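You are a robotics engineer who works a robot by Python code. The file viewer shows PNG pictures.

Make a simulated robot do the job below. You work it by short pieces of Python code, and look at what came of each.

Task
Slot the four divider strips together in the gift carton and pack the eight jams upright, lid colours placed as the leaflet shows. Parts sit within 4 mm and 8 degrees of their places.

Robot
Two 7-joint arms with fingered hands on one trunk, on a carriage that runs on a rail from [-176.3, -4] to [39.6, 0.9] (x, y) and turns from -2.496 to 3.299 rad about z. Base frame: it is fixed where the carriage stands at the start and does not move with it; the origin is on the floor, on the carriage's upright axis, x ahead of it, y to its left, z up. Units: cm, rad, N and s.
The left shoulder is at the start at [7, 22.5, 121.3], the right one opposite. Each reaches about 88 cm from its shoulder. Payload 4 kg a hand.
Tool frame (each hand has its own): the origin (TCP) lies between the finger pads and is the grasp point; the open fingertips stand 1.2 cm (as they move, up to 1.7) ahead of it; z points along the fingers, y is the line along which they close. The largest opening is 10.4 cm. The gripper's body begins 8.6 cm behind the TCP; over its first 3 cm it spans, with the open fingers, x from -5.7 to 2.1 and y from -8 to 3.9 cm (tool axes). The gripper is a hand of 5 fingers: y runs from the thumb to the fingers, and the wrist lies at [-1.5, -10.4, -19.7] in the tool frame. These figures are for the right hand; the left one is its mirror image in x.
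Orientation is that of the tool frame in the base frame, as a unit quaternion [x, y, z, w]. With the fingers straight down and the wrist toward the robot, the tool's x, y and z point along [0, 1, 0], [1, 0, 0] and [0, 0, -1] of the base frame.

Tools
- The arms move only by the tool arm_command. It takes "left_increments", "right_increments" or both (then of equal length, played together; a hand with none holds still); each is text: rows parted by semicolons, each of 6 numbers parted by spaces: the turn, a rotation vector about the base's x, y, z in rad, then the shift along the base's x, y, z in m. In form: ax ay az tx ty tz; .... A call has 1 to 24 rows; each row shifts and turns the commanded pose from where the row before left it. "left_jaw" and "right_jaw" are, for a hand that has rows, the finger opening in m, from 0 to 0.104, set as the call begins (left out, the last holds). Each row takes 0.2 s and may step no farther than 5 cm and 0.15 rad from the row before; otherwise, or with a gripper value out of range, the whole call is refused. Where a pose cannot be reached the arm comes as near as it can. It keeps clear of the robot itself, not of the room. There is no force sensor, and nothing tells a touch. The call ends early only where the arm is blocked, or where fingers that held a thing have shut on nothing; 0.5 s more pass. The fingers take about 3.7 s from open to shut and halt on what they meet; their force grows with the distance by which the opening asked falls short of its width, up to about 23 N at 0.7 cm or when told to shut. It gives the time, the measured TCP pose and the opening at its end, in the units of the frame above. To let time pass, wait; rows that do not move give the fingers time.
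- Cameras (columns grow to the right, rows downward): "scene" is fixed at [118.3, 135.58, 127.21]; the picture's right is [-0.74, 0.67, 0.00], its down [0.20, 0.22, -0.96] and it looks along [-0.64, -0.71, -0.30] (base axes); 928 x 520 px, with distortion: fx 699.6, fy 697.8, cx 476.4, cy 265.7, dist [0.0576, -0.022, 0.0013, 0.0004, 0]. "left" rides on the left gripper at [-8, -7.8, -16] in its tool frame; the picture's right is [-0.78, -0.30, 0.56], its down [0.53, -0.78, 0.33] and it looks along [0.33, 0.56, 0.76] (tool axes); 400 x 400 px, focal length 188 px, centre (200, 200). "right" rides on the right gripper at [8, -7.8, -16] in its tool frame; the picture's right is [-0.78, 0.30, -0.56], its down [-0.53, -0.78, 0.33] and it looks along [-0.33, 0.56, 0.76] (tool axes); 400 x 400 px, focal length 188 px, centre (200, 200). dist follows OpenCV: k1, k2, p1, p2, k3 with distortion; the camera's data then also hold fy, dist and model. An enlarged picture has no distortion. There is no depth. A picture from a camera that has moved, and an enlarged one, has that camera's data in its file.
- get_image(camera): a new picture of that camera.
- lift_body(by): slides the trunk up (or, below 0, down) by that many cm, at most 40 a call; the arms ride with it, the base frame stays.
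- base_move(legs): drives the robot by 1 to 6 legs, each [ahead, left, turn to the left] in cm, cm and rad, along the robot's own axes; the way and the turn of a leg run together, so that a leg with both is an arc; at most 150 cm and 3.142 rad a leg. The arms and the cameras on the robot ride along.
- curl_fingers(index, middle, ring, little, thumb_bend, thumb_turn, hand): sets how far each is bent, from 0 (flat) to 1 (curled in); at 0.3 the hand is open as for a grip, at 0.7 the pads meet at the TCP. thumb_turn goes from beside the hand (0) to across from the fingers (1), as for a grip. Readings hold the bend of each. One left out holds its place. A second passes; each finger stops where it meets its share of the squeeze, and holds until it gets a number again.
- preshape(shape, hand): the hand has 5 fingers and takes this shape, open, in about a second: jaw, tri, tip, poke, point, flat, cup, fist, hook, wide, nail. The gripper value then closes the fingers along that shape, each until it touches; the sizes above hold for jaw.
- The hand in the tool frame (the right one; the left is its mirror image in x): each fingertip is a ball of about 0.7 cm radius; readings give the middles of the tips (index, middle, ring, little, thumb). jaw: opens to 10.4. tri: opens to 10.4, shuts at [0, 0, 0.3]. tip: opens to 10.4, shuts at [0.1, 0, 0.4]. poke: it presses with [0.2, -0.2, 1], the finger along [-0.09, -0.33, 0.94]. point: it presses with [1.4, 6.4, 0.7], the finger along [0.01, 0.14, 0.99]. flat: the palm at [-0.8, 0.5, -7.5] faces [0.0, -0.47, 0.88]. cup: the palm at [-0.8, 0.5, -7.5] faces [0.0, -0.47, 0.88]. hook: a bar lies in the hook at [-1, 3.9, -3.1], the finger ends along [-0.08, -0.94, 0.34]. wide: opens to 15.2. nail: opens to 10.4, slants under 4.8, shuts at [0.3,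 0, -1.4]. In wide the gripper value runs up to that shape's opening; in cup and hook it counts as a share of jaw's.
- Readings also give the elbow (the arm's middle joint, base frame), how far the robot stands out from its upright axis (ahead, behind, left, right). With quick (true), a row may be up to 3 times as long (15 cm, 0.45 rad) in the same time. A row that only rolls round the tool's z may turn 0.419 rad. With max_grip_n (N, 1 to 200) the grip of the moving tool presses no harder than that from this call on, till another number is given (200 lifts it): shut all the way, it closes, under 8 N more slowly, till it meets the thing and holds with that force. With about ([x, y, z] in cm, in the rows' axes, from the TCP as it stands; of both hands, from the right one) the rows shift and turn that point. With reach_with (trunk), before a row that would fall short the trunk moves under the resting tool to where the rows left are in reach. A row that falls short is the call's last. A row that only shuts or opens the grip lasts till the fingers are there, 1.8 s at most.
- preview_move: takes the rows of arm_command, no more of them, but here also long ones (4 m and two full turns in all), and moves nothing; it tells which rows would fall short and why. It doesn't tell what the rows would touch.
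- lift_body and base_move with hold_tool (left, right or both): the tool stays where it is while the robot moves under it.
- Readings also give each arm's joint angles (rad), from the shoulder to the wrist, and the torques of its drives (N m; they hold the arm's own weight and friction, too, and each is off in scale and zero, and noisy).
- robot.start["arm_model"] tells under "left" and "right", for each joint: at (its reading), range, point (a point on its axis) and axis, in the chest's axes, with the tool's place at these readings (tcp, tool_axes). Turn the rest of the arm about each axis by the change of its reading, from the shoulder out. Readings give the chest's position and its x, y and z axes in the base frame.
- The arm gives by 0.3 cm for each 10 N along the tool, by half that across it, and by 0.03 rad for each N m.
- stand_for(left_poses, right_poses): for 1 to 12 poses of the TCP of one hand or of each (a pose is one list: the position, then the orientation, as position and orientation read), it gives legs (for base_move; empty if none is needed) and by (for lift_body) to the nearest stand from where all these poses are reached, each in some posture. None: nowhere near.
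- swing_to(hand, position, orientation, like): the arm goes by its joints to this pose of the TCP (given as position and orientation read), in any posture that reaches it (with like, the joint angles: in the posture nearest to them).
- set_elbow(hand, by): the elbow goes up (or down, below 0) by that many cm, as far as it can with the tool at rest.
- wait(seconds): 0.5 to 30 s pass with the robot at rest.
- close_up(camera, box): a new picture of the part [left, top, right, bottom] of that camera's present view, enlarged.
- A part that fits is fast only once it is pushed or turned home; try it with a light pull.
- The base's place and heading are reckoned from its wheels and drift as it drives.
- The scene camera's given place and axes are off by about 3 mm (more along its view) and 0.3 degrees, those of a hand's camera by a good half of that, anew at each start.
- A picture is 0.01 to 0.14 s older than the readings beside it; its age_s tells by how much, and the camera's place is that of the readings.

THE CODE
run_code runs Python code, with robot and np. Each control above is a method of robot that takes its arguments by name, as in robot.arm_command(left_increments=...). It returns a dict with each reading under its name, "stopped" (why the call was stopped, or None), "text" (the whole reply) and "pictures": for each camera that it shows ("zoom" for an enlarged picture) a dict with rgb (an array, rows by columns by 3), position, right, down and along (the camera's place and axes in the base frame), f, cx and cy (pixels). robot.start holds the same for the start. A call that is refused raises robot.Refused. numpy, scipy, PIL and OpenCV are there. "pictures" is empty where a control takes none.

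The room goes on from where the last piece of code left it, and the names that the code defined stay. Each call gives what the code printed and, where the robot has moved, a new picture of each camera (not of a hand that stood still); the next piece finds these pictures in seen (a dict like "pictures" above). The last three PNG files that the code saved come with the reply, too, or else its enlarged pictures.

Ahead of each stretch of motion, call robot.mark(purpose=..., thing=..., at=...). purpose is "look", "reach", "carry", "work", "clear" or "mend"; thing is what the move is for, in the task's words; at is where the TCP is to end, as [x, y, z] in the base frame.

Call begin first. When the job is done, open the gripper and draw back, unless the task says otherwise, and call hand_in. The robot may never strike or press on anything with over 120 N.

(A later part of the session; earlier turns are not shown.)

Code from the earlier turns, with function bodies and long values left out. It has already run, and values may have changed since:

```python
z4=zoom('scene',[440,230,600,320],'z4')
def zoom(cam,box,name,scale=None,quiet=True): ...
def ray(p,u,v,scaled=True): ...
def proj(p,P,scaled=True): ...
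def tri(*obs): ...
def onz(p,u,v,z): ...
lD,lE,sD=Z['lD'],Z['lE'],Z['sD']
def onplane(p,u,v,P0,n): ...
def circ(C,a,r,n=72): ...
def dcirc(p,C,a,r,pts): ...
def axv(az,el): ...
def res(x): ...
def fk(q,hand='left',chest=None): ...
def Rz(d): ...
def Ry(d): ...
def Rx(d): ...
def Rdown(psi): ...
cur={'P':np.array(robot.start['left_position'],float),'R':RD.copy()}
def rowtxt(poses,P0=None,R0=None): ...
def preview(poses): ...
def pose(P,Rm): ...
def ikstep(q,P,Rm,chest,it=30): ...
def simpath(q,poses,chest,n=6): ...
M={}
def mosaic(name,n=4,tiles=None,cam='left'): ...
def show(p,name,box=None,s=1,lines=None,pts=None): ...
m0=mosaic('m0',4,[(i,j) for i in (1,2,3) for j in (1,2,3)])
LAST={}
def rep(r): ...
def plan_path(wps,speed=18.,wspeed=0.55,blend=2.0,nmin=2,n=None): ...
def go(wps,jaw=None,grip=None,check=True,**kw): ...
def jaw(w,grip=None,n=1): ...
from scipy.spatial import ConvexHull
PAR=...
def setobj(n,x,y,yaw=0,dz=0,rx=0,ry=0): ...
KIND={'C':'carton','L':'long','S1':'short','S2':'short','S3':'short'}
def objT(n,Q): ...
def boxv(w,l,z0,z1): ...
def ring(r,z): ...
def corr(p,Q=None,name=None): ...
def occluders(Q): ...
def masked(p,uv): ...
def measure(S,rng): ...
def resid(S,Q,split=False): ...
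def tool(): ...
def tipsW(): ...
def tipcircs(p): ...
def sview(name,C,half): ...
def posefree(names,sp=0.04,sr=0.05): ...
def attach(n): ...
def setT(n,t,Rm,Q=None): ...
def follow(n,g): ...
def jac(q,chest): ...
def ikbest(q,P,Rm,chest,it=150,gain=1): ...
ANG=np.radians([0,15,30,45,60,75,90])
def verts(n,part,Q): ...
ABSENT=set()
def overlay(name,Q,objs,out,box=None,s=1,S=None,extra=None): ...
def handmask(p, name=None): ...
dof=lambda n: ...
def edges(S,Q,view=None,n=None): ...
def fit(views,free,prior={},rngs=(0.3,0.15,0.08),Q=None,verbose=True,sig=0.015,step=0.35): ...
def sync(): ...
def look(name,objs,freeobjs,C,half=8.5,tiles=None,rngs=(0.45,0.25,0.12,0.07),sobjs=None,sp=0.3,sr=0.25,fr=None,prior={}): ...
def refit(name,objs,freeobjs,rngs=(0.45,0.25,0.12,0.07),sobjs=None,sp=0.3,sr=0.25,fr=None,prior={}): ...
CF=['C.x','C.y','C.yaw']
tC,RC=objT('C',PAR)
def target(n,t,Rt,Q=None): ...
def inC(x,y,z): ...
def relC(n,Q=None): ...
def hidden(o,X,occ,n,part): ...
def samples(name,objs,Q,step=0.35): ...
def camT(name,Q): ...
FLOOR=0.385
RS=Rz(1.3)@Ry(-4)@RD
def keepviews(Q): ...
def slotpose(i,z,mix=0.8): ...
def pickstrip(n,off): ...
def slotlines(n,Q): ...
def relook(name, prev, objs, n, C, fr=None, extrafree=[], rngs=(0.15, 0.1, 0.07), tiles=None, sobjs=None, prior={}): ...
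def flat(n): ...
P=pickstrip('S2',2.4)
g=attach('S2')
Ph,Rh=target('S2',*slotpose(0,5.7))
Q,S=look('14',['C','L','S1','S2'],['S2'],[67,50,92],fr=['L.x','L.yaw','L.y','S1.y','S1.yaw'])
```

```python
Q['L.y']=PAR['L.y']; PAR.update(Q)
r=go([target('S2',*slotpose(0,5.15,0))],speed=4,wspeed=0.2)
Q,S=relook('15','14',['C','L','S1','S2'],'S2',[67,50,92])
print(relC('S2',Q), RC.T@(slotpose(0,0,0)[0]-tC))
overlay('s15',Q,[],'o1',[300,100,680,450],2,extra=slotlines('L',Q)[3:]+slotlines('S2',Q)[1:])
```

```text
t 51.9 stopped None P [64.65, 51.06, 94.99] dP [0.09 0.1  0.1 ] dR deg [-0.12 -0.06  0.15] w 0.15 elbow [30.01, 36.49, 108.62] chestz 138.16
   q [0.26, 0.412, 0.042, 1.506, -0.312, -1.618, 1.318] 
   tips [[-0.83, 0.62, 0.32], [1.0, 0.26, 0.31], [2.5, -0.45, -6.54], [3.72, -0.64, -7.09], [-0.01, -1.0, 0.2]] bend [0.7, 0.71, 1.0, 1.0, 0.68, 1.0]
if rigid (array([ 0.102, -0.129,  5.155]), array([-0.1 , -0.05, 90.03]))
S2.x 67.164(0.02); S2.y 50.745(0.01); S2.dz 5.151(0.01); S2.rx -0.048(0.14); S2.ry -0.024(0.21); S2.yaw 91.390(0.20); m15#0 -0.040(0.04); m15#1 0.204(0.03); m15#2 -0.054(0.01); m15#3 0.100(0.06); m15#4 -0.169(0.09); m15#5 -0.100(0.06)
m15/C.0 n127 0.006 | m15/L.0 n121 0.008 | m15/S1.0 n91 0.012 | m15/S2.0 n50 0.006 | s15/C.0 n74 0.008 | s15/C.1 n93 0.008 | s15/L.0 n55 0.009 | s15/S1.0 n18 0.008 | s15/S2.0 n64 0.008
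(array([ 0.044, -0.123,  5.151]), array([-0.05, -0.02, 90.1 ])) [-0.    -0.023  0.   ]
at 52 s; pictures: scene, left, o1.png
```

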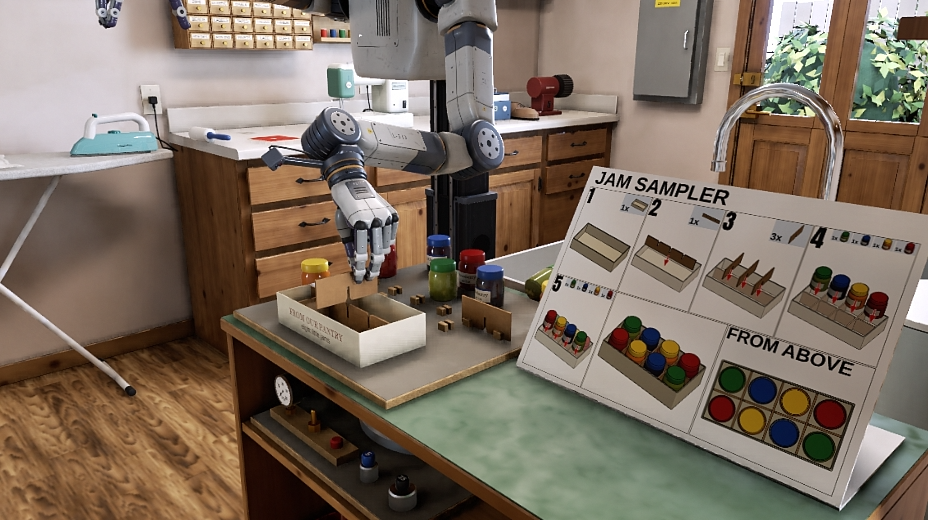

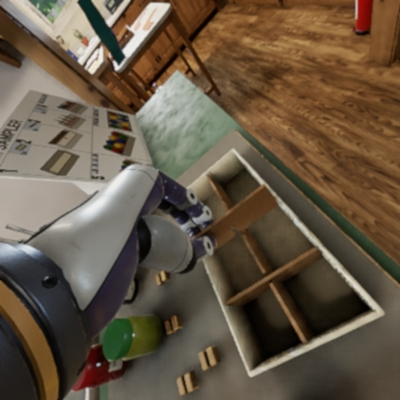

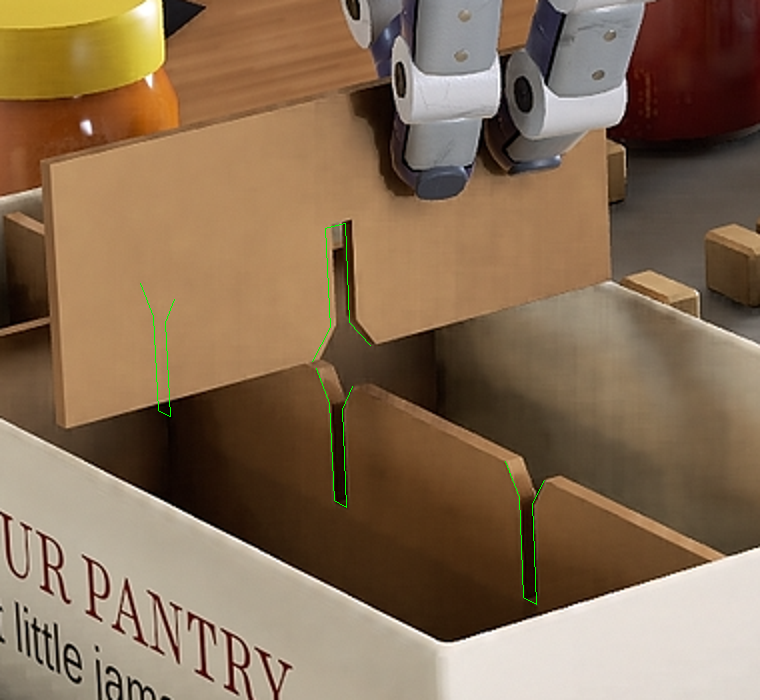

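```python
_verts1=verts
def verts(n,part,Q):
    k=KIND[n]
    if k in('long','short') and part==1:
        z=(0.6,2.1) if k=='short' else (Q['sh']-2.1,Q['sh']-0.6)
        V=np.array([[sx*Q['st']/2,c+sy*0.19,zz] for sx in(1,-1) for c in((0,) if k=='short' else(-5.505,0,5.505)) for sy in(1,-1) for zz in z])
        t,Rm=objT(n,Q); return V@Rm.T+t
    return _verts1(n,part,Q)
FACES={(0,1,2,3):(0,0,-1),(4,5,6,7):(0,0,1),(0,1,5,4):(0,-1,0),(2,3,7,6):(0,1,0),(0,3,7,4):(1,0,0),(1,2,6,5):(-1,0,0)}
def samples(name,objs,Q,step=0.35):
    p=corr(M[name],Q,name); ab=p.get('absent',ABSENT); occ=[o for o in occluders(Q) if o[0] not in ab]; out=[]
    for n in objs:
        k=KIND[n]; t,Rm=objT(n,Q)
        for part in ((0,) if k=='long' else (0,1)):
            V=verts(n,part,Q); uv=proj(p,V,False); st=step
            if ((V-p['position'])@p['along']).min()<2: continue
            if k=='carton' and part==1:
                c=V.mean(0); E=[]
                for i,j in ((0,1),(1,2),(2,3),(3,0)):
                    o=((V[i]+V[j])/2-c)[:2];o/=np.linalg.norm(o); d=p['position']-V[i]
                    if o@d[:2]>0.3: a=4*np.abs(ANG-np.arctan2(o@d[:2],d[2])).argmin(); E.append((i+a,j+a))
            elif k=='short' and part==1:
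                if Q[n+'.dz']<2 or p.get('cam')=='left': continue
                o=0 if (p['position']-t)@Rm[:,0]>0 else 4; E=[(o,o+1),(o+2,o+3)]; st=0.15
            elif k in('long','short'):
                E=set()
                for f,nn in FACES.items():
                    if (p['position']-V[f[0]])@(Rm@nn)>0: E|={tuple(sorted((f[i],f[(i+1)%4]))) for i in range(4)}
                E=[(i,j) for i,j in E if np.linalg.norm(V[i]-V[j])>2]
            else:
                h=ConvexHull(uv).vertices; E=list(zip(h,np.roll(h,-1)))
                if (k=='jar' and part==1) or k=='carton': E=[(i,j) for i,j in E if np.linalg.norm(V[i]-V[j])>2]
            I=[];J=[];T=[]
            for i,j in E:
                m=max(1,int(np.linalg.norm(V[i]-V[j])/st))
                for tt in (np.arange(m)+.5)/m: I.append(i);J.append(j);T.append(tt)
            if not I: continue
            I,J,T=map(np.array,(I,J,T)); X=V[I]+(V[J]-V[I])*T[:,None]; x=proj(p,X,False)
            ok=~hidden(p['position'],X,occ,n,part if k=='jar' else 0)&~masked(p,x)
            loc=(X-t)@Rm
            if k=='long': ok&=~((loc[:,2]>2)&(np.abs((loc[:,1]+2.75)%5.5-2.75)<0.75)&(np.abs(loc[:,1])<8))
            if k=='short' and part==0: ok&=~((loc[:,2]<2)&(np.abs(loc[:,1])<0.75))
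            if k in('long','short') and Q[n+'.dz']<1.0 and Q[n+'.x']<60: ok&=loc[:,2]>1.3
            if k=='carton': ok&=loc[:,2]>0.4
            tg=uv[J]-uv[I]; tg/=np.linalg.norm(tg,axis=1)[:,None]+1e-9
            if ok.any(): out.append(dict(view=name,n=n,part=part,I=I[ok],J=J[ok],T=T[ok],x=x[ok],tg=tg[ok],k=((X-p['position'])@p['along']/p['f'])[ok]))
    return out
PAR.update(Q)
for dx in (0,-0.15):
    PAR['S2.x']+=dx
    Q,S=refit('15',['C','L','S1','S2'],['S2'],rngs=(0.15,0.1,0.07)); print(relC('S2',Q))
edges(S,Q,None,'S2')
overlay('s15',Q,[],'o1',[300,100,680,450],2,S=S,extra=slotlines('S2',Q)[1:])
overlay('m15',Q,['S2'],'o2',[850,650,1200,1000],2,S=S,extra=slotlines('S2',Q)[:1])
```

```text
S2.x 67.041(0.01); S2.y 50.741(0.01); S2.dz 5.151(0.01); S2.rx -0.061(0.13); S2.ry -0.003(0.21); S2.yaw 91.357(0.16); m15#0 -0.025(0.03); m15#1 0.197(0.03); m15#2 -0.057(0.01); m15#3 0.089(0.06); m15#4 -0.204(0.08); m15#5 -0.076(0.06)
m15/C.0 n131 0.008 | m15/L.0 n119 0.008 | m15/S1.0 n89 0.013 | m15/S2.0 n51 0.006 | s15/C.0 n73 0.008 | s15/C.1 n93 0.008 | s15/L.0 n55 0.009 | s15/S1.0 n19 0.008 | s15/S2.0 n84 0.008 | s15/S2.1 n18 0.006
(array([-0.079, -0.124,  5.151]), array([-0.06, -0.  , 90.06]))
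S2.x 67.041(0.01); S2.y 50.740(0.01); S2.dz 5.150(0.01); S2.rx -0.065(0.13); S2.ry -0.007(0.21); S2.yaw 91.366(0.16); m15#0 -0.024(0.03); m15#1 0.198(0.03); m15#2 -0.058(0.01); m15#3 0.092(0.06); m15#4 -0.208(0.08); m15#5 -0.074(0.06)
m15/C.0 n131 0.009 | m15/L.0 n119 0.007 | m15/S1.0 n89 0.012 | m15/S2.0 n51 0.006 | s15/C.0 n73 0.008 | s15/C.1 n93 0.008 | s15/L.0 n55 0.009 | s15/S1.0 n19 0.008 | s15/S2.0 n84 0.009 | s15/S2.1 n20 0.002
(array([-0.079, -0.125,  5.15 ]), array([-0.07, -0.01, 90.07]))
m15 S2 0 [-0.2 -0.   0. ] 15 [-0.011  0.008  0.001  0.001  0.007]
m15 S2 0 [-0.2 -5.2  2.2] 10 [0.006 0.005 0.005 0.005 0.004]
m15 S2 0 [ 0.2 -0.   4.4] 13 [ 0.017  0.001 -0.006 -0.     0.011]
m15 S2 0 [-0.2  0.   4.4] 13 [-0.005 -0.005 -0.    -0.    -0.001]
s15 S2 0 [ 0.2  0.  -0. ] 24 [-0.001 -0.001 -0.002  0.014  0.005]
s15 S2 0 [ 0.2 -5.2  2.2] 12 [0.001 0.009 0.009 0.008 0.008]
s15 S2 0 [-0.2 -5.2  2.2] 12 [-0.006  0.001  0.001  0.016 -0.   ]
s15 S2 0 [0.2 5.2 2.2] 5 [-0.017 -0.001 -0.009 -0.001 -0.001]
s15 S2 0 [ 0.2 -0.   4.4] 15 [-0.001  0.006 -0.002  0.006  0.021]
s15 S2 0 [-0.2  0.   4.4] 16 [-0.001 -0.002 -0.002 -0.002 -0.003]
s15 S2 1 [0.2 0.2 1.3] 10 [ 0.     0.     0.    -0.008 -0.   ]
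s15 S2 1 [ 0.2 -0.2  1.4] 10 [ 0.     0.008  0.     0.    -0.   ]
at 52 s; pictures: o1.png, o2.png
```

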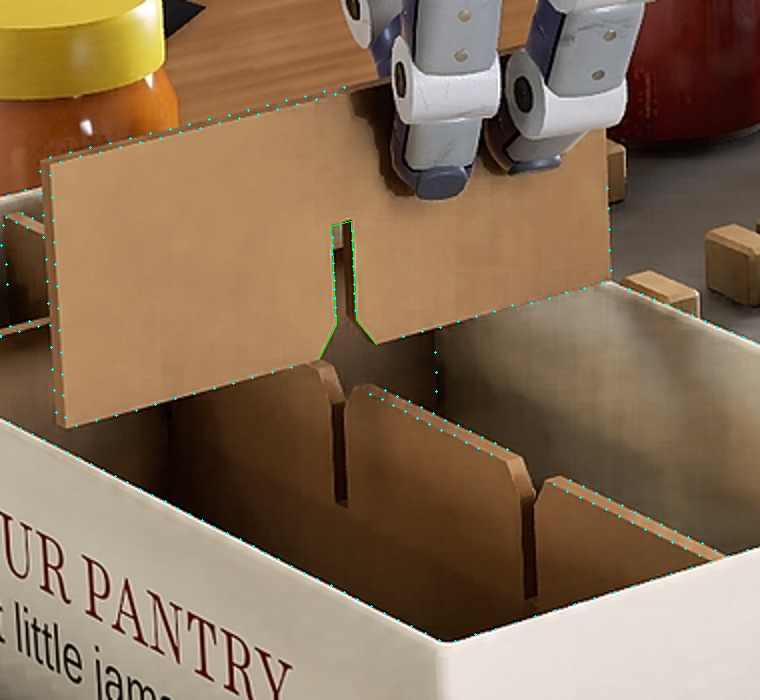

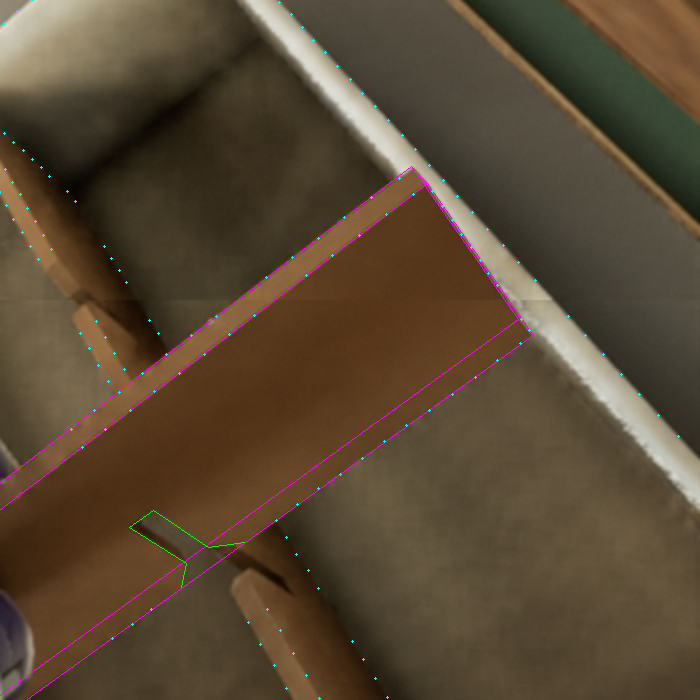

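```python
PAR.update(Q)
r=go([target('S2',*slotpose(0,4.95,0)),target('S2',*slotpose(0,2.75,0))],speed=3,wspeed=0.15,blend=0.05)
Q,S=relook('16','15',['C','L','S1','S2'],'S2',[67,50,91])
t,e=relC('S2',Q);print(t,e)
if abs(t[0])<0.12 and abs(t[1])<0.15 and abs(t[2]-2.75)<0.2 and abs(e[0])<1:
    PAR.update(Q)
    r=go([target('S2',inC(-0.03,-0.01,FLOOR-0.08),RC@Rz(90))],speed=3,wspeed=0.15)
    Q,S=relook('17','16',['C','L','S1','S2'],'S2',[67,50,91],extrafree=['L','S1'])
    print(relC('S2',Q),relC('L',Q),relC('S1',Q))
    overlay('s17',Q,[],'o1',s=1,S=S)
```

```text
t 53.8 stopped None P [64.73, 50.99, 92.48] dP [ 0.09 -0.08 -0.01] dR deg [-0.11 -0.13  0.33] w 0.12 elbow [30.06, 35.9, 108.41] chestz 138.16
   q [0.253, 0.396, 0.038, 1.443, -0.325, -1.555, 1.349] 
   tips [[-0.83, 0.62, 0.32], [1.0, 0.26, 0.31], [2.5, -0.45, -6.54], [3.72, -0.64, -7.09], [-0.01, -1.0, 0.2]] bend [0.7, 0.71, 1.0, 1.0, 0.68, 1.0]
if rigid (array([-0.033, -0.086,  2.62 ]), array([-0.2 ,  0.02, 89.95]))
S2.x 67.080(0.01); S2.y 50.801(0.01); S2.dz 2.622(0.01); S2.rx -0.081(0.17); S2.ry -0.149(0.22); S2.yaw 91.301(0.17); m16#0 -0.081(0.03); m16#1 0.192(0.03); m16#2 0.110(0.01); m16#3 0.087(0.06); m16#4 -0.113(0.08); m16#5 -0.049(0.06)
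m16/C.0 n127 0.016 | m16/L.0 n125 0.008 | m16/S1.0 n86 0.016 | m16/S2.0 n51 0.006 | s16/C.0 n91 0.008 | s16/C.1 n93 0.008 | s16/L.0 n73 0.008 | s16/S1.0 n16 0.017 | s16/S2.0 n56 0.008
[-0.039 -0.065  2.622] [-0.08 -0.15 90.01]
t 55.4 stopped None P [64.68, 51.1, 90.35] dP [ 0.03 -0.04  0.17] dR deg [ 0.04 -0.2   0.22] w 0.15 elbow [29.94, 35.71, 108.31] chestz 138.16
   q [0.248, 0.384, 0.033, 1.386, -0.337, -1.497, 1.377] 
   tips [[-0.74, 0.56, 0.28], [1.0, 0.26, 0.31], [2.5, -0.45, -6.54], [3.72, -0.64, -7.09], [-0.01, -1.0, 0.2]] bend [0.71, 0.71, 1.0, 1.0, 0.69, 1.0]
if rigid (array([-0.072,  0.05 ,  0.495]), array([-0.17, -0.27, 89.98]))
S2.x 66.986(0.02); S2.y 50.919(0.03); S2.dz 0.491(0.02); S2.rx -0.025(0.28); S2.ry -0.054(0.41); S2.yaw 91.614(0.36); L.x 67.032(0.01); L.y 50.903(0.02); L.dz 0.391(0.01); L.rx 0.016(0.07); L.ry -0.171(0.21); L.yaw 0.681(0.07); S1.x 67.125(0.02); S1.y 45.372(0.01); S1.dz 0.377(0.01); S1.rx -0.037(0.16); S1.ry -0.123(0.18); S1.yaw 91.458(0.10); m17#0 -0.028(0.05); m17#1 0.121(0.03); m17#2 -0.003(0.01); m17#3 0.197(0.07); m17#4 -0.092(0.15); m17#5 -0.041(0.10)
m17/C.0 n126 0.005 | m17/L.0 n120 0.007 | m17/S1.0 n88 0.006 | m17/S2.0 n38 0.006 | s17/C.0 n85 0.016 | s17/C.1 n93 0.022 | s17/L.0 n77 0.007 | s17/S1.0 n43 0.013 | s17/S2.0 n30 0.008
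(array([-0.13 ,  0.056,  0.491]), array([-0.03, -0.05, 90.32])) (array([-0.084,  0.038,  0.391]), array([ 0.02, -0.17, -0.61])) (array([-0.116, -5.494,  0.377]), array([-0.04, -0.12, 90.16]))
at 55 s; pictures: scene, left, o1.png
```

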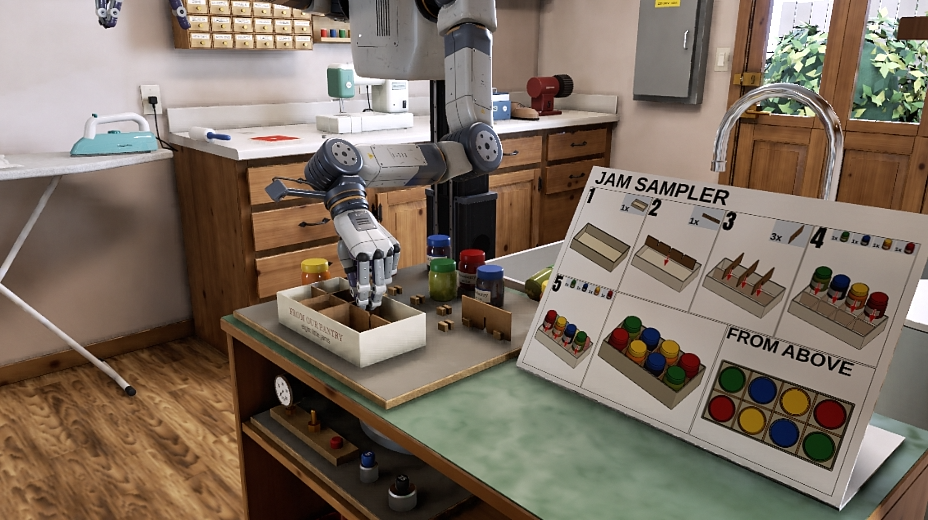

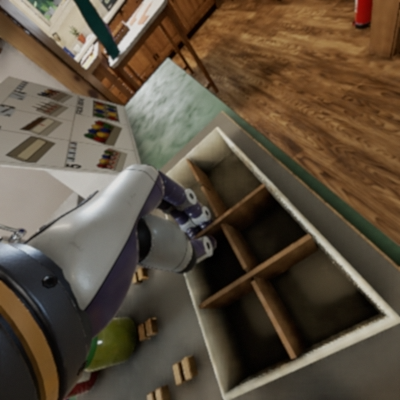

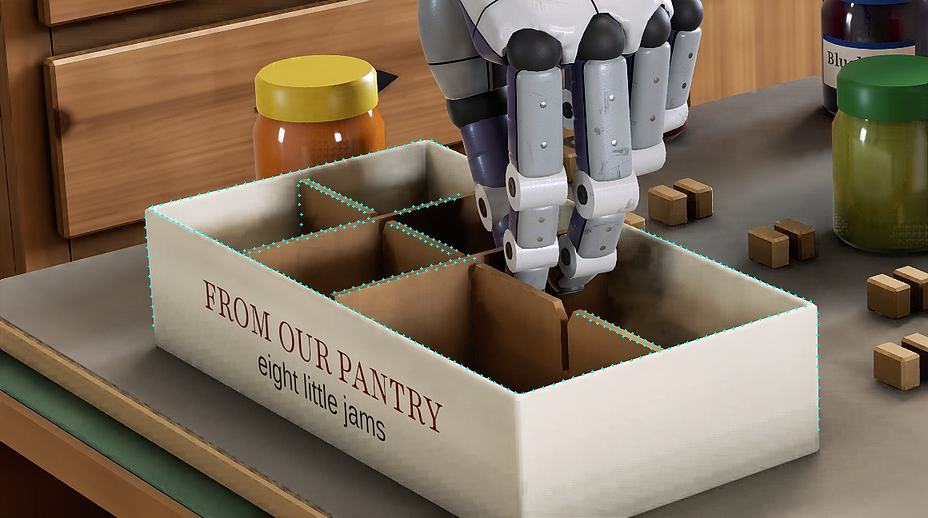

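```python
PAR.update(Q)
for n in('L','S1','S2'): flat(n)
robot.mark(purpose='clear',thing='second short divider strip',at=[float(v) for v in cur['P']+[0,0,6]])
r=jaw(1.5)
P=pickstrip('S3',-2.45)+[-0.1,0,-0.05]
robot.mark(purpose='reach',thing='third short divider strip',at=[float(v) for v in P])
r=go([(cur['P']+[0,0,6.3],cur['R']),(P+[0,0,7],RS),(P+[0,0,3.2],RS)],speed=12,wspeed=0.62)
assert np.abs(np.array(LAST['left_position'])-cur['P']).max()<0.35
r=go([(P,RS)],speed=8)
r=jaw(0,grip=10)
g=attach('S3')
Ph,Rh=target('S3',*slotpose(1,5.7)); print(Ph)
robot.mark(purpose='carry',thing='third short divider strip',at=[float(v) for v in Ph-[0,0,5.3]])
r=go([(P+[0,0,7.8],RS),(Ph+[0,0,2.1],Rh),(Ph,Rh)],speed=11,wspeed=0.6,blend=2)
follow('S3',g)
Q,S=look('18',['C','L','S1','S2','S3'],['S3'],[67,52,92],fr=CF+['L.x','L.yaw','S1.y','S1.yaw','S2.y','S2.yaw','S2.dz'])
for n in('S3','L','S1','S2'):print(n,relC(n,Q))
overlay('s18',Q,['S3'],'o1',s=1.2,S=S,extra=slotlines('L',Q)[5:]+slotlines('S3',Q)[1:])
overlay('m18',Q,['L','C','S1','S2','S3'],'o2',[500,550,1400,1600],0.7,S)
```

```text
t 56.6 stopped None P [64.69, 51.09, 90.36] dP [ 0.04 -0.05  0.18] dR deg [ 0.04 -0.2   0.34] w 1.61 elbow [29.94, 35.71, 108.31] chestz 138.16
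   q [0.248, 0.384, 0.033, 1.386, -0.337, -1.497, 1.377] 
   tips [[-0.91, 1.45, 0.33], [0.91, 1.39, 0.41], [2.54, -0.66, -5.83], [3.6, -0.9, -6.35], [0.0, -1.66, 0.3]] bend [0.65, 0.65, 0.97, 0.97, 0.64, 1.0]
t 60.6 stopped None P [51.51, 60.92, 93.07] dP [ 0.25 -0.16  0.12] dR deg [0.03 0.03 0.08] w 1.66 elbow [11.23, 51.46, 122.77] chestz 138.16
   q [-0.628, 0.991, 0.405, 1.497, 1.431, -0.585, -0.475] 
   tips [[-0.9, 1.5, 0.32], [0.91, 1.39, 0.41], [2.52, -0.75, -5.6], [3.62, -0.84, -6.21], [0.0, -1.66, 0.3]] bend [0.65, 0.65, 0.95, 0.96, 0.64, 1.0]
t 61.7 stopped None P [51.25, 61.01, 89.84] dP [-0.01 -0.07  0.09] dR deg [0.03 0.03 0.08] w 1.66 elbow [11.94, 51.23, 120.92] chestz 138.22
   q [-0.55, 0.962, 0.309, 1.412, 1.468, -0.546, -0.564] 
   tips [[-0.9, 1.5, 0.32], [0.91, 1.39, 0.41], [2.52, -0.75, -5.6], [3.62, -0.84, -6.21], [0.0, -1.66, 0.3]] bend [0.65, 0.65, 0.95, 0.96, 0.64, 1.0]
t 63.4 stopped None P [51.25, 61.02, 89.87] dP [-0.01 -0.06  0.12] dR deg [0.03 0.03 0.08] w 0.09 elbow [11.81, 51.11, 121.12] chestz 138.22
   q [-0.55, 0.962, 0.311, 1.414, 1.468, -0.546, -0.564] 
   tips [[-0.73, 0.59, 0.28], [0.94, 0.52, 0.42], [2.52, -0.72, -6.08], [3.6, -0.77, -6.68], [0.08, -0.78, 0.24]] bend [0.71, 0.7, 0.99, 1.0, 0.69, 1.0]
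[69.418 56.493 95.45 ]
t 68.3 stopped None P [69.44, 56.57, 95.44] dP [ 0.02  0.08 -0.01] dR deg [0.01 0.07 0.11] w 0.01 elbow [36.78, 39.46, 113.49] chestz 138.22
   q [0.518, 0.524, -0.106, 1.129, -0.202, -1.566, 1.436] 
   tips [[-0.89, 0.71, 0.4], [0.77, 0.36, 0.43], [2.49, -0.44, -6.67], [3.67, -0.66, -7.11], [-0.03, -0.82, 0.33]] bend [0.7, 0.71, 1.0, 1.0, 0.7, 1.0]
S3.x 66.975(0.01); S3.y 56.048(0.02); S3.dz 5.691(0.01); S3.rx -0.934(0.14); S3.ry 0.253(0.34); S3.yaw 98.682(0.13); C.x 67.080(0.01); C.y 50.852(0.01); C.yaw 1.300(0.05); L.x 67.007(0.01); L.yaw 0.685(0.06); S1.y 45.355(0.02); S1.yaw 91.509(0.11); S2.y 50.878(0.02); S2.yaw 91.474(0.13); S2.dz 0.388(0.01); m18#0 -0.012(0.05); m18#1 0.098(0.05); m18#2 -0.058(0.03); m18#3 -0.061(0.13); m18#4 -0.021(0.11); m18#5 0.058(0.08)
m18/C.0 n42 0.010 | m18/C.1 n50 0.013 | m18/L.0 n63 0.008 | m18/S1.0 n67 0.008 | m18/S2.0 n66 0.017 | m18/S3.0 n31 0.009 | s18/C.0 n75 0.009 | s18/C.1 n93 0.007 | s18/L.0 n70 0.009 | s18/S1.0 n33 0.006 | s18/S2.0 n23 0.025 | s18/S3.0 n74 0.010 | s18/S3.1 n13 0.005
S3 (array([0.013, 5.197, 5.691]), array([-0.93,  0.25, 97.38]))
L (array([-0.072,  0.052,  0.375]), array([ 0.  ,  0.  , -0.62]))
S1 (array([-0.079, -5.496,  0.375]), array([ 0.  ,  0.  , 90.21]))
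S2 (array([-0.093,  0.028,  0.388]), array([ 0.  ,  0.  , 90.17]))
at 68 s; pictures: scene, left, o1.png, o2.png
```

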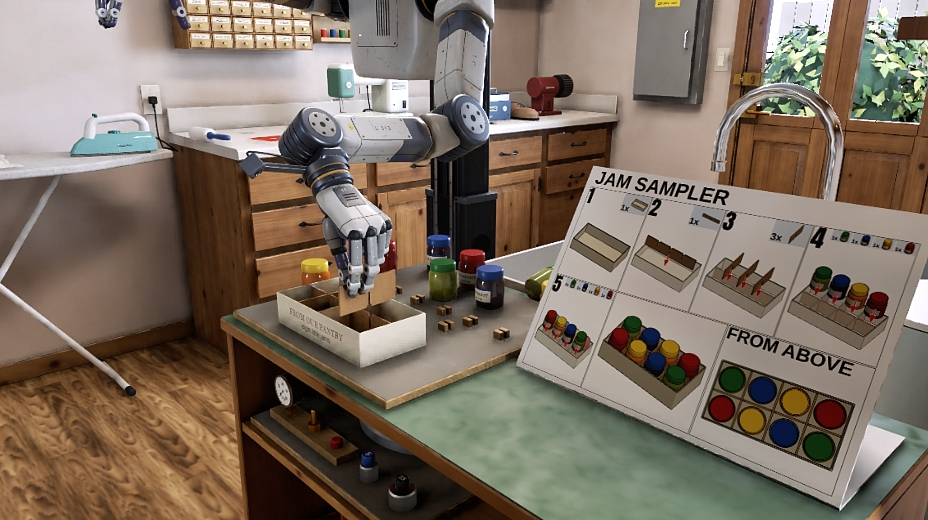

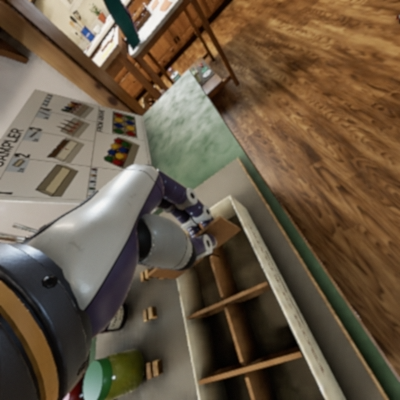

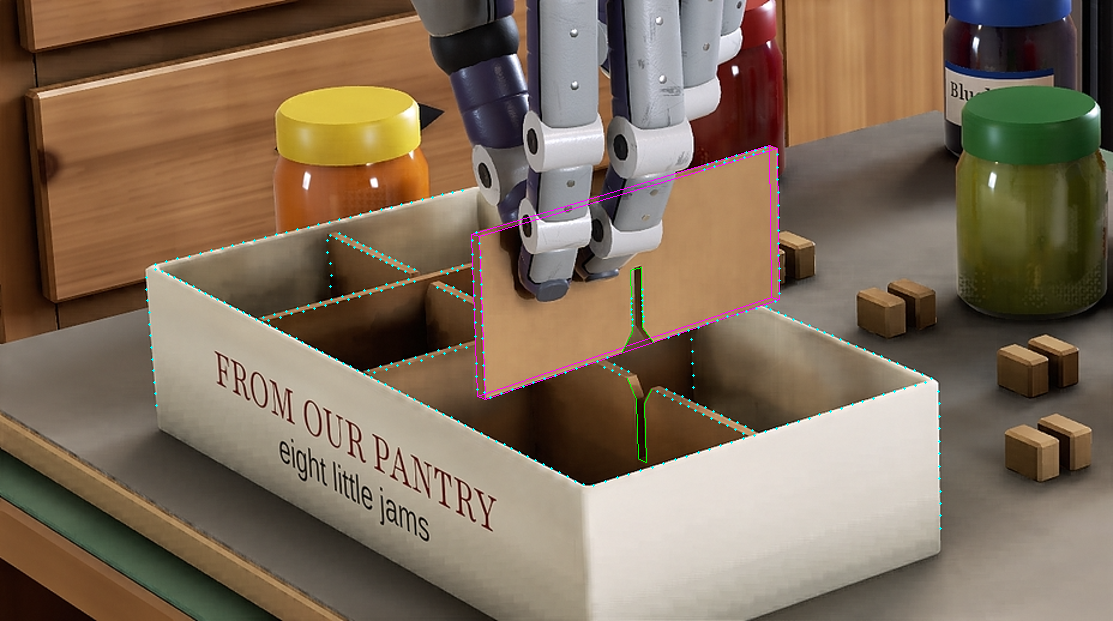

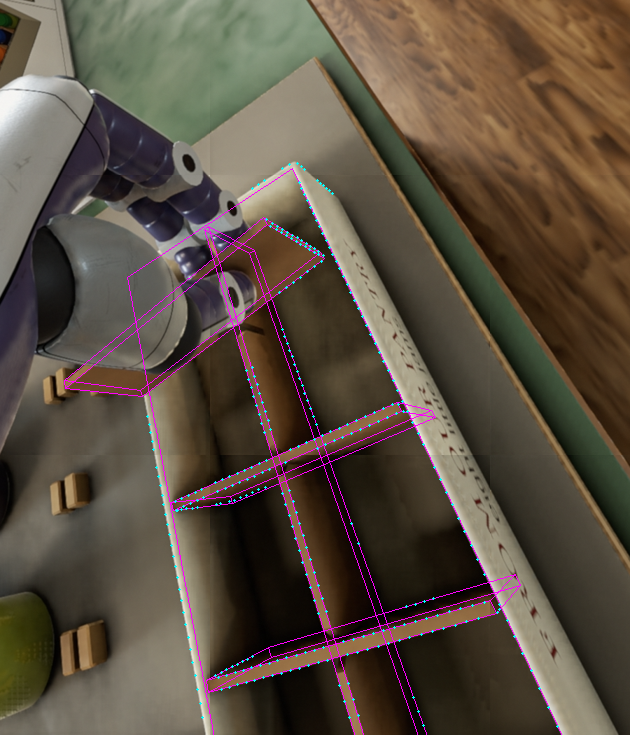

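```python
PAR.update(Q); tC,RC=objT('C',PAR)
want=RC.T@(slotpose(1,0)[0]-tC);print(want)
OB=['C','L','S1','S2','S3']
r=go([target('S3',*slotpose(1,5.2))],speed=4,wspeed=0.2)
Q,S=relook('19','18',OB,'S3',[67,52,92])
t,e=relC('S3',Q);print(t,e)
assert np.abs(t-want)[:2].max()<0.2 and abs(e[2]-90)<1 and abs(e[0])<1 and abs(e[1])<1
PAR.update(Q)
r=go([target('S3',*slotpose(1,5.0)),target('S3',*slotpose(1,2.75))],speed=3,wspeed=0.15,blend=0.05)
Q,S=relook('20','19',OB,'S3',[67,52,91])
t,e=relC('S3',Q);print(t,e)
overlay('s20',Q,[],'o1',s=1,S=S)
assert np.abs(t-want)[:2].max()<0.15 and abs(t[2]-2.75)<0.22 and abs(e[0])<1
PAR.update(Q)
r=go([target('S3',inC(0.02,5.51,FLOOR-0.1),RC@Rz(90))],speed=3,wspeed=0.15)
Q,S=relook('21','20',OB,'S3',[67,52,91],extrafree=['L'])
print(relC('S3',Q),relC('L',Q))
overlay('s21',Q,[],'o1',s=1,S=S)
```

```text
[-0.01   5.557  0.   ]
t 69.6 stopped None P [69.57, 56.62, 94.91] dP [ 0.09  0.1  -0.01] dR deg [-0.17 -0.16  0.06] w 0.01 elbow [35.63, 40.27, 113.25] chestz 138.22
   q [0.475, 0.55, -0.117, 1.168, -0.159, -1.494, 1.349] 
   tips [[-0.89, 0.71, 0.4], [0.77, 0.36, 0.43], [2.49, -0.44, -6.67], [3.67, -0.66, -7.11], [-0.03, -0.82, 0.33]] bend [0.7, 0.71, 1.0, 1.0, 0.7, 1.0]
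if rigid (array([-0.026,  5.519,  5.081]), array([-0.21,  0.17, 90.26]))
S3.x 66.925(0.01); S3.y 56.386(0.02); S3.dz 5.096(0.01); S3.rx -0.291(0.14); S3.ry 0.044(0.35); S3.yaw 91.543(0.15); m19#0 0.024(0.04); m19#1 0.004(0.03); m19#2 0.045(0.02); m19#3 -0.191(0.09); m19#4 -0.180(0.09); m19#5 -0.212(0.06)
m19/C.0 n36 0.010 | m19/C.1 n51 0.009 | m19/L.0 n65 0.008 | m19/S1.0 n75 0.010 | m19/S2.0 n62 0.010 | m19/S3.0 n31 0.018 | s19/C.0 n70 0.009 | s19/C.1 n93 0.008 | s19/L.0 n60 0.009 | s19/S1.0 n32 0.008 | s19/S2.0 n20 0.008 | s19/S3.0 n82 0.008 | s19/S3.1 n17 0.007
[-0.03   5.536  5.096] [-0.29  0.04 90.24]
t 71.1 stopped None P [69.51, 56.7, 92.79] dP [-0.01  0.17  0.23] dR deg [ 0.15 -0.11 -0.14] w 0.01 elbow [35.62, 39.85, 112.97] chestz 138.22
   q [0.473, 0.534, -0.129, 1.105, -0.176, -1.435, 1.368] 
   tips [[-0.89, 0.71, 0.4], [0.77, 0.36, 0.43], [2.49, -0.44, -6.67], [3.67, -0.66, -7.11], [-0.03, -0.82, 0.33]] bend [0.69, 0.71, 1.0, 1.0, 0.7, 1.0]
if rigid (array([-0.082,  5.744,  2.883]), array([ 0.25, -0.37, 89.46]))
S3.x 66.855(0.01); S3.y 56.544(0.02); S3.dz 2.925(0.01); S3.rx 0.541(0.17); S3.ry -0.448(0.41); S3.yaw 91.353(0.16); m20#0 -0.192(0.04); m20#1 0.130(0.03); m20#2 -0.035(0.02); m20#3 -0.109(0.08); m20#4 -0.238(0.09); m20#5 -0.055(0.07)
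m20/C.0 n38 0.015 | m20/C.1 n49 0.008 | m20/L.0 n61 0.045 | m20/S1.0 n61 0.009 | m20/S2.0 n60 0.013 | m20/S3.0 n23 0.023 | s20/C.0 n67 0.009 | s20/C.1 n93 0.008 | s20/L.0 n67 0.047 | s20/S1.0 n34 0.008 | s20/S2.0 n18 0.008 | s20/S3.0 n61 0.009
[-0.096  5.696  2.925] [ 0.54 -0.45 90.05]
t 72.8 stopped None P [69.54, 56.58, 90.1] dP [-0.07  0.21  0.15] dR deg [-0.03 -0.21 -0.1 ] w 0.01 elbow [35.54, 39.27, 112.59] chestz 138.32
   q [0.471, 0.513, -0.129, 1.037, -0.187, -1.36, 1.4] 
   tips [[-0.89, 0.71, 0.4], [0.68, 0.35, 0.28], [2.49, -0.44, -6.67], [3.67, -0.66, -7.11], [-0.03, -0.82, 0.33]] bend [0.69, 0.71, 1.0, 1.0, 0.7, 1.0]
if rigid (array([0.008, 5.134, 0.466]), array([-0.41,  0.7 , 89.69]))
S3.x 66.917(0.03); S3.y 56.238(0.11); S3.dz 0.414(0.04); S3.rx -0.962(0.47); S3.ry -0.273(1.61); S3.yaw 93.123(0.74); L.x 67.011(0.02); L.y 50.886(0.12); L.dz 0.375(0.02); L.rx 0.123(0.23); L.ry -0.371(0.31); L.yaw 0.824(0.31); m21#0 0.126(0.06); m21#1 0.279(0.05); m21#2 -0.208(0.03); m21#3 0.003(0.13); m21#4 0.070(0.15); m21#5 -0.059(0.12)
m21/C.0 n38 0.005 | m21/C.1 n46 0.005 | m21/L.0 n46 0.006 | m21/S1.0 n19 0.055 | m21/S2.0 n19 0.053 | m21/S3.0 n4 0.019 | s21/C.0 n75 0.009 | s21/C.1 n76 0.008 | s21/L.0 n53 0.001 | s21/S1.0 n30 0.050 | s21/S2.0 n18 0.073 | s21/S3.0 n27 0.021
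(array([-0.041,  5.388,  0.414]), array([-0.96, -0.27, 91.82])) (array([-0.068,  0.035,  0.375]), array([ 0.12, -0.37, -0.48]))
at 73 s; pictures: scene, left, o1.png
```

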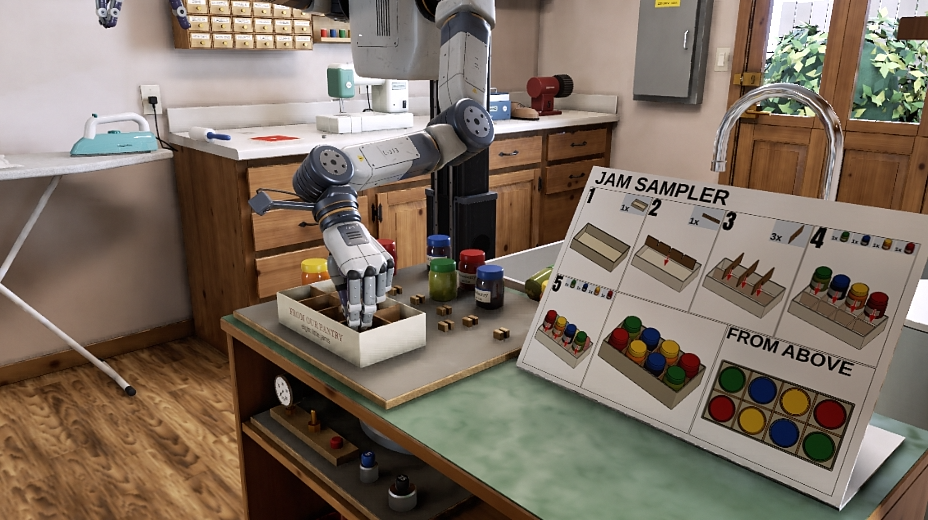

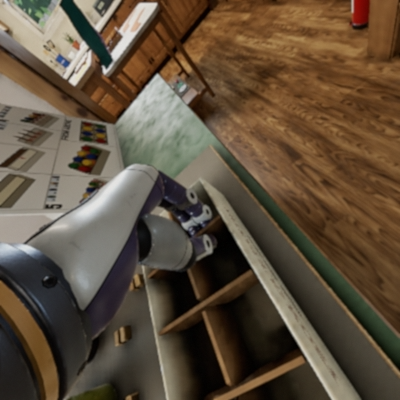

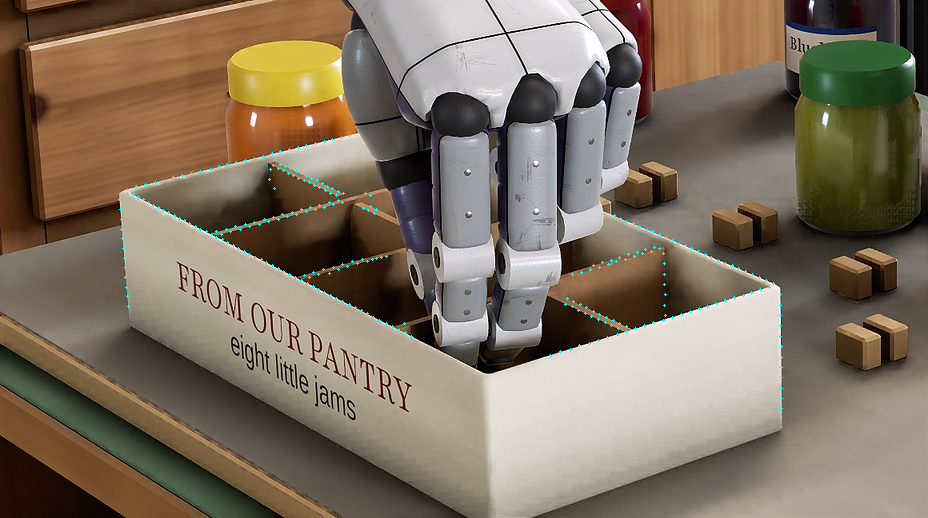

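```python
PAR.update(Q)
for n in('L','S1','S2','S3'): flat(n)
M['sD']=sD; sD['mask']=[np.array([(615,0),(928,0),(928,518),(405,518),(455,380),(465,240),(520,210)])]
pr={'G2.x':(34.8,.5),'G2.y':(57.85,.5),'G2.dz':(1,.5),'G2.ry':(-74.4,4),'G2.yaw':(0.8,4)}
Q,S=fit({'m0':['G2'],'sD':['G2']},list(pr),pr,rngs=(0.4,0.3,0.2,0.1),step=0.2)
PAR.update(Q)
overlay('m0',Q,['G2'],'o1',[900,1100,1180,1380],2.5,S);overlay('sD',Q,['G2'],'o2',[300,50,650,450],1.5,S)
t,Rm=objT('G2',PAR); lidc=t+Rm[:,2]*(PAR['jh']-0.68); print(lidc,Rm[:,2])
for p_ in (18,25,35):
    Rg=Rz(PAR['G2.yaw'])@Ry(-(90-p_))@Rdown(90)
    Pg=lidc-Rg@[0,0,0.35]
    w=[(cur['P']+[0,0,10],cur['R']),([45,57.5,102],Ry(-35)@Rdown(88)),([26,57.8,99],Rg),(Pg+[-3,0,2],Rg),(Pg,Rg)]
    print(p_,preview(w)['text'].split('\n')[0])
    q=simpath(LAST['left_joint angles'],[('w',a,b) for a,b in w],[13.17,0.4,138.3,0])
    q,e,pts=ikbest(q,Pg,Rg,[13.17,0.4,138.3]);print('best',q,pts[3])
```

```text
G2.x 34.745(0.01); G2.y 57.958(0.01); G2.dz 0.985(0.02); G2.ry -74.358(0.19); G2.yaw 1.029(0.18)
m0/G2.0 n60 0.021 | m0/G2.1 n34 0.022 | sD/G2.0 n11 0.036 | sD/G2.1 n20 0.021
[29.163 57.857 88.775] [-0.963 -0.017  0.27 ]
18 every row is in reach
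w        [ 0.5   0.58 -0.09  1.29 -0.14 -1.61  1.28] err 0.000 margin 0.40 elbow [ 36.  41. 114.] wrist [ 67.  45. 119.]
w        [-0.66  0.37  0.7   2.17  0.15 -1.04  1.54] err 0.000 margin 0.34 elbow [  2.  36. 113.] wrist [ 32.  47. 117.]
w        [-1.14  0.09  0.69  1.8   0.49  0.36  1.66] err 0.000 margin 0.02 elbow [-10.  27. 123.] wrist [  7.  47. 104.]
w        [-0.98  0.14  0.59  1.51  0.45  0.52  1.65] err 0.000 margin 0.17 elbow [ -7.  29. 118.] wrist [ 7. 47. 96.]
w        [-0.89  0.15  0.58  1.46  0.43  0.49  1.61] err 0.000 margin 0.27 elbow [ -5.  29. 116.] wrist [10. 47. 94.]
best [-0.801  0.042  0.735  1.458 -0.002  0.459  1.925] [ -3.131  25.666 113.622]
25 every row is in reach
w        [ 0.5   0.58 -0.09  1.29 -0.14 -1.61  1.28] err 0.000 margin 0.40 elbow [ 36.  41. 114.] wrist [ 67.  45. 119.]
w        [-0.66  0.37  0.7   2.17  0.15 -1.04  1.54] err 0.000 margin 0.34 elbow [  2.  36. 113.] wrist [ 32.  47. 117.]
w        [-1.15  0.08  0.73  1.88  0.48  0.2   1.61] err 0.017 margin 0.00 elbow [-10.  27. 123.] wrist [  8.  47. 106.]
w        [-1.01  0.12  0.63  1.61  0.44  0.35  1.59] err 0.000 margin 0.14 elbow [ -7.  28. 119.] wrist [ 8. 47. 98.]
w        [-0.91  0.13  0.62  1.56  0.42  0.32  1.55] err 0.000 margin 0.24 elbow [ -5.  28. 117.] wrist [11. 47. 96.]
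best [-0.842  0.038  0.735  1.56  -0.077  0.299  1.945] [ -4.134  25.548 114.595]
35 every row is in reach
w        [ 0.5   0.58 -0.09  1.29 -0.14 -1.61  1.28] err 0.000 margin 0.40 elbow [ 36.  41. 114.] wrist [ 67.  45. 119.]
w        [-0.66  0.37  0.7   2.17  0.15 -1.04  1.54] err 0.000 margin 0.34 elbow [  2.  36. 113.] wrist [ 32.  47. 117.]
w        [-1.15  0.07  0.78  1.99  0.48 -0.03  1.54] err 0.046 margin 0.00 elbow [-10.  27. 123.] wrist [ 10.  47. 109.]
w        [-1.04  0.1   0.68  1.73  0.43  0.11  1.49] err 0.000 margin 0.12 elbow [ -8.  27. 120.] wrist [  9.  47. 101.]
w        [-0.93  0.1   0.67  1.69  0.4   0.07  1.45] err 0.000 margin 0.22 elbow [ -6.  27. 117.] wrist [12. 47. 99.]
best [-0.921  0.085  0.686  1.69   0.18   0.064  1.658] [ -5.768  27.059 116.631]
at 73 s; pictures: scene, o1.png, o2.png
```

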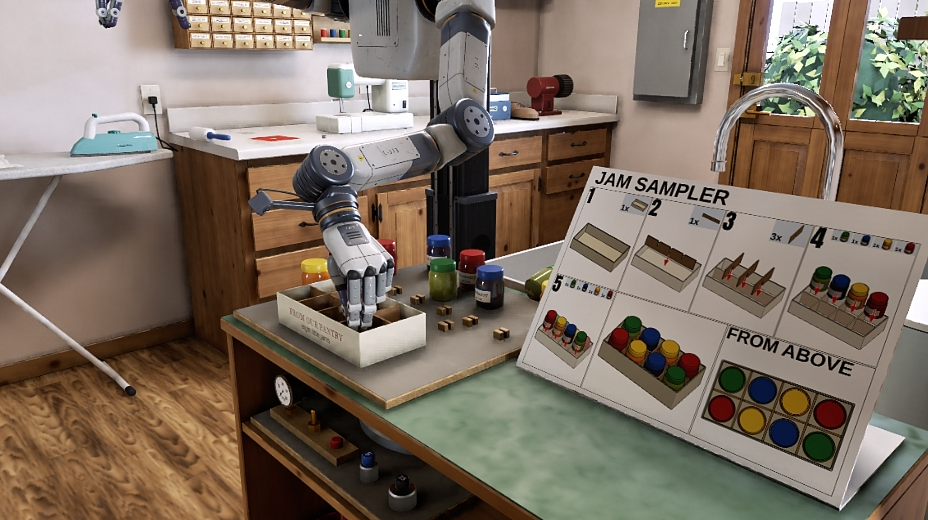

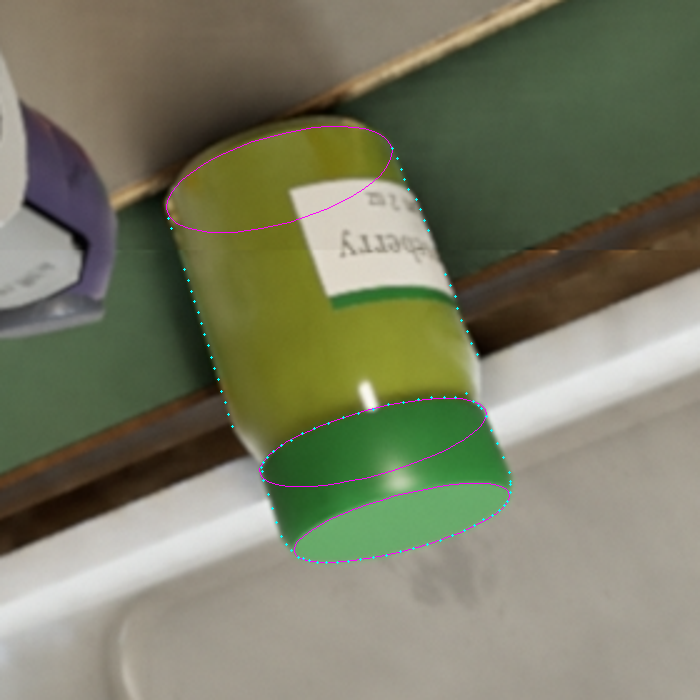

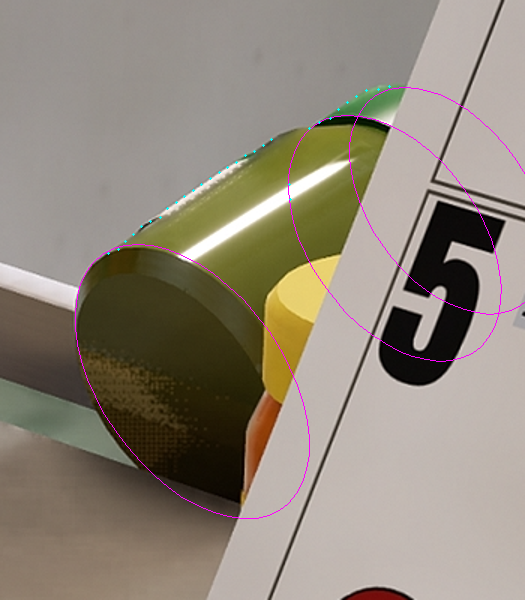

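```python
print('sink near rim',onz(corr(z4),268,187,86.2),onz(corr(z4),715,62,86.2),onz(corr(m0),600+930,350+757,86.2),onz(corr(m0),1599,350+790,86.2))
robot.mark(purpose='clear',thing='third short divider strip',at=[float(v) for v in cur['P']+[0,0,8]])
r=jaw(1.5)
Rg=Rz(PAR['G2.yaw'])@Ry(-(90-20))@Rdown(90)
Pg=lidc-Rg@[0,0,0.35]
robot.mark(purpose='reach',thing='green-lidded jam lying by the sink',at=[float(v) for v in Pg])
r=go([(cur['P']+[0,0,8.5],cur['R']),([46,57.6,99.5],Ry(-38)@Rdown(88)),([30,57.9,97],Rg),([26.8,57.85,92.5],Rg)],jaw=6.4,speed=15,wspeed=0.55,blend=2.5)
m=mosaic('m22'); 
overlay('m22',PAR,['G2','B2','Y2','R2','G1'],'o1',s=0.7,extra=tipcircs(m))
```

```text
sink near rim [27.1   37.489 86.2  ] [ 2.659 36.57  86.2  ] [29.415 37.003 86.2  ] [27.708 35.896 86.2  ]
t 74.2 stopped None P [69.58, 56.51, 90.01] dP [-0.03  0.14  0.06] dR deg [-0.03 -0.21 -0.1 ] w 1.52 elbow [35.47, 39.33, 112.79] chestz 138.28
   q [0.471, 0.513, -0.131, 1.033, -0.187, -1.358, 1.401] 
   tips [[-0.96, 1.44, 0.37], [0.91, 1.46, 0.35], [2.52, -0.52, -5.68], [3.59, -0.9, -6.28], [-0.03, -1.48, 0.31]] bend [0.64, 0.65, 0.96, 0.97, 0.64, 1.0]
t 78.6 stopped None P [26.99, 58.02, 92.58] dP [0.19 0.17 0.08] dR deg [-0.15 -0.37 -0.01] w 6.43 elbow [-6.55, 27.47, 117.93] chestz 138.33
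   q [-0.972, 0.096, 0.67, 1.6, 0.304, 0.4, 1.738] 
   tips [[-0.93, 3.87, 0.42], [0.89, 3.96, 0.43], [2.53, -0.8, -5.56], [3.66, -0.91, -6.25], [0.01, -4.03, 0.27]] bend [0.45, 0.46, 0.95, 0.96, 0.46, 1.0]
at 79 s; pictures: scene, left, o1.png
```

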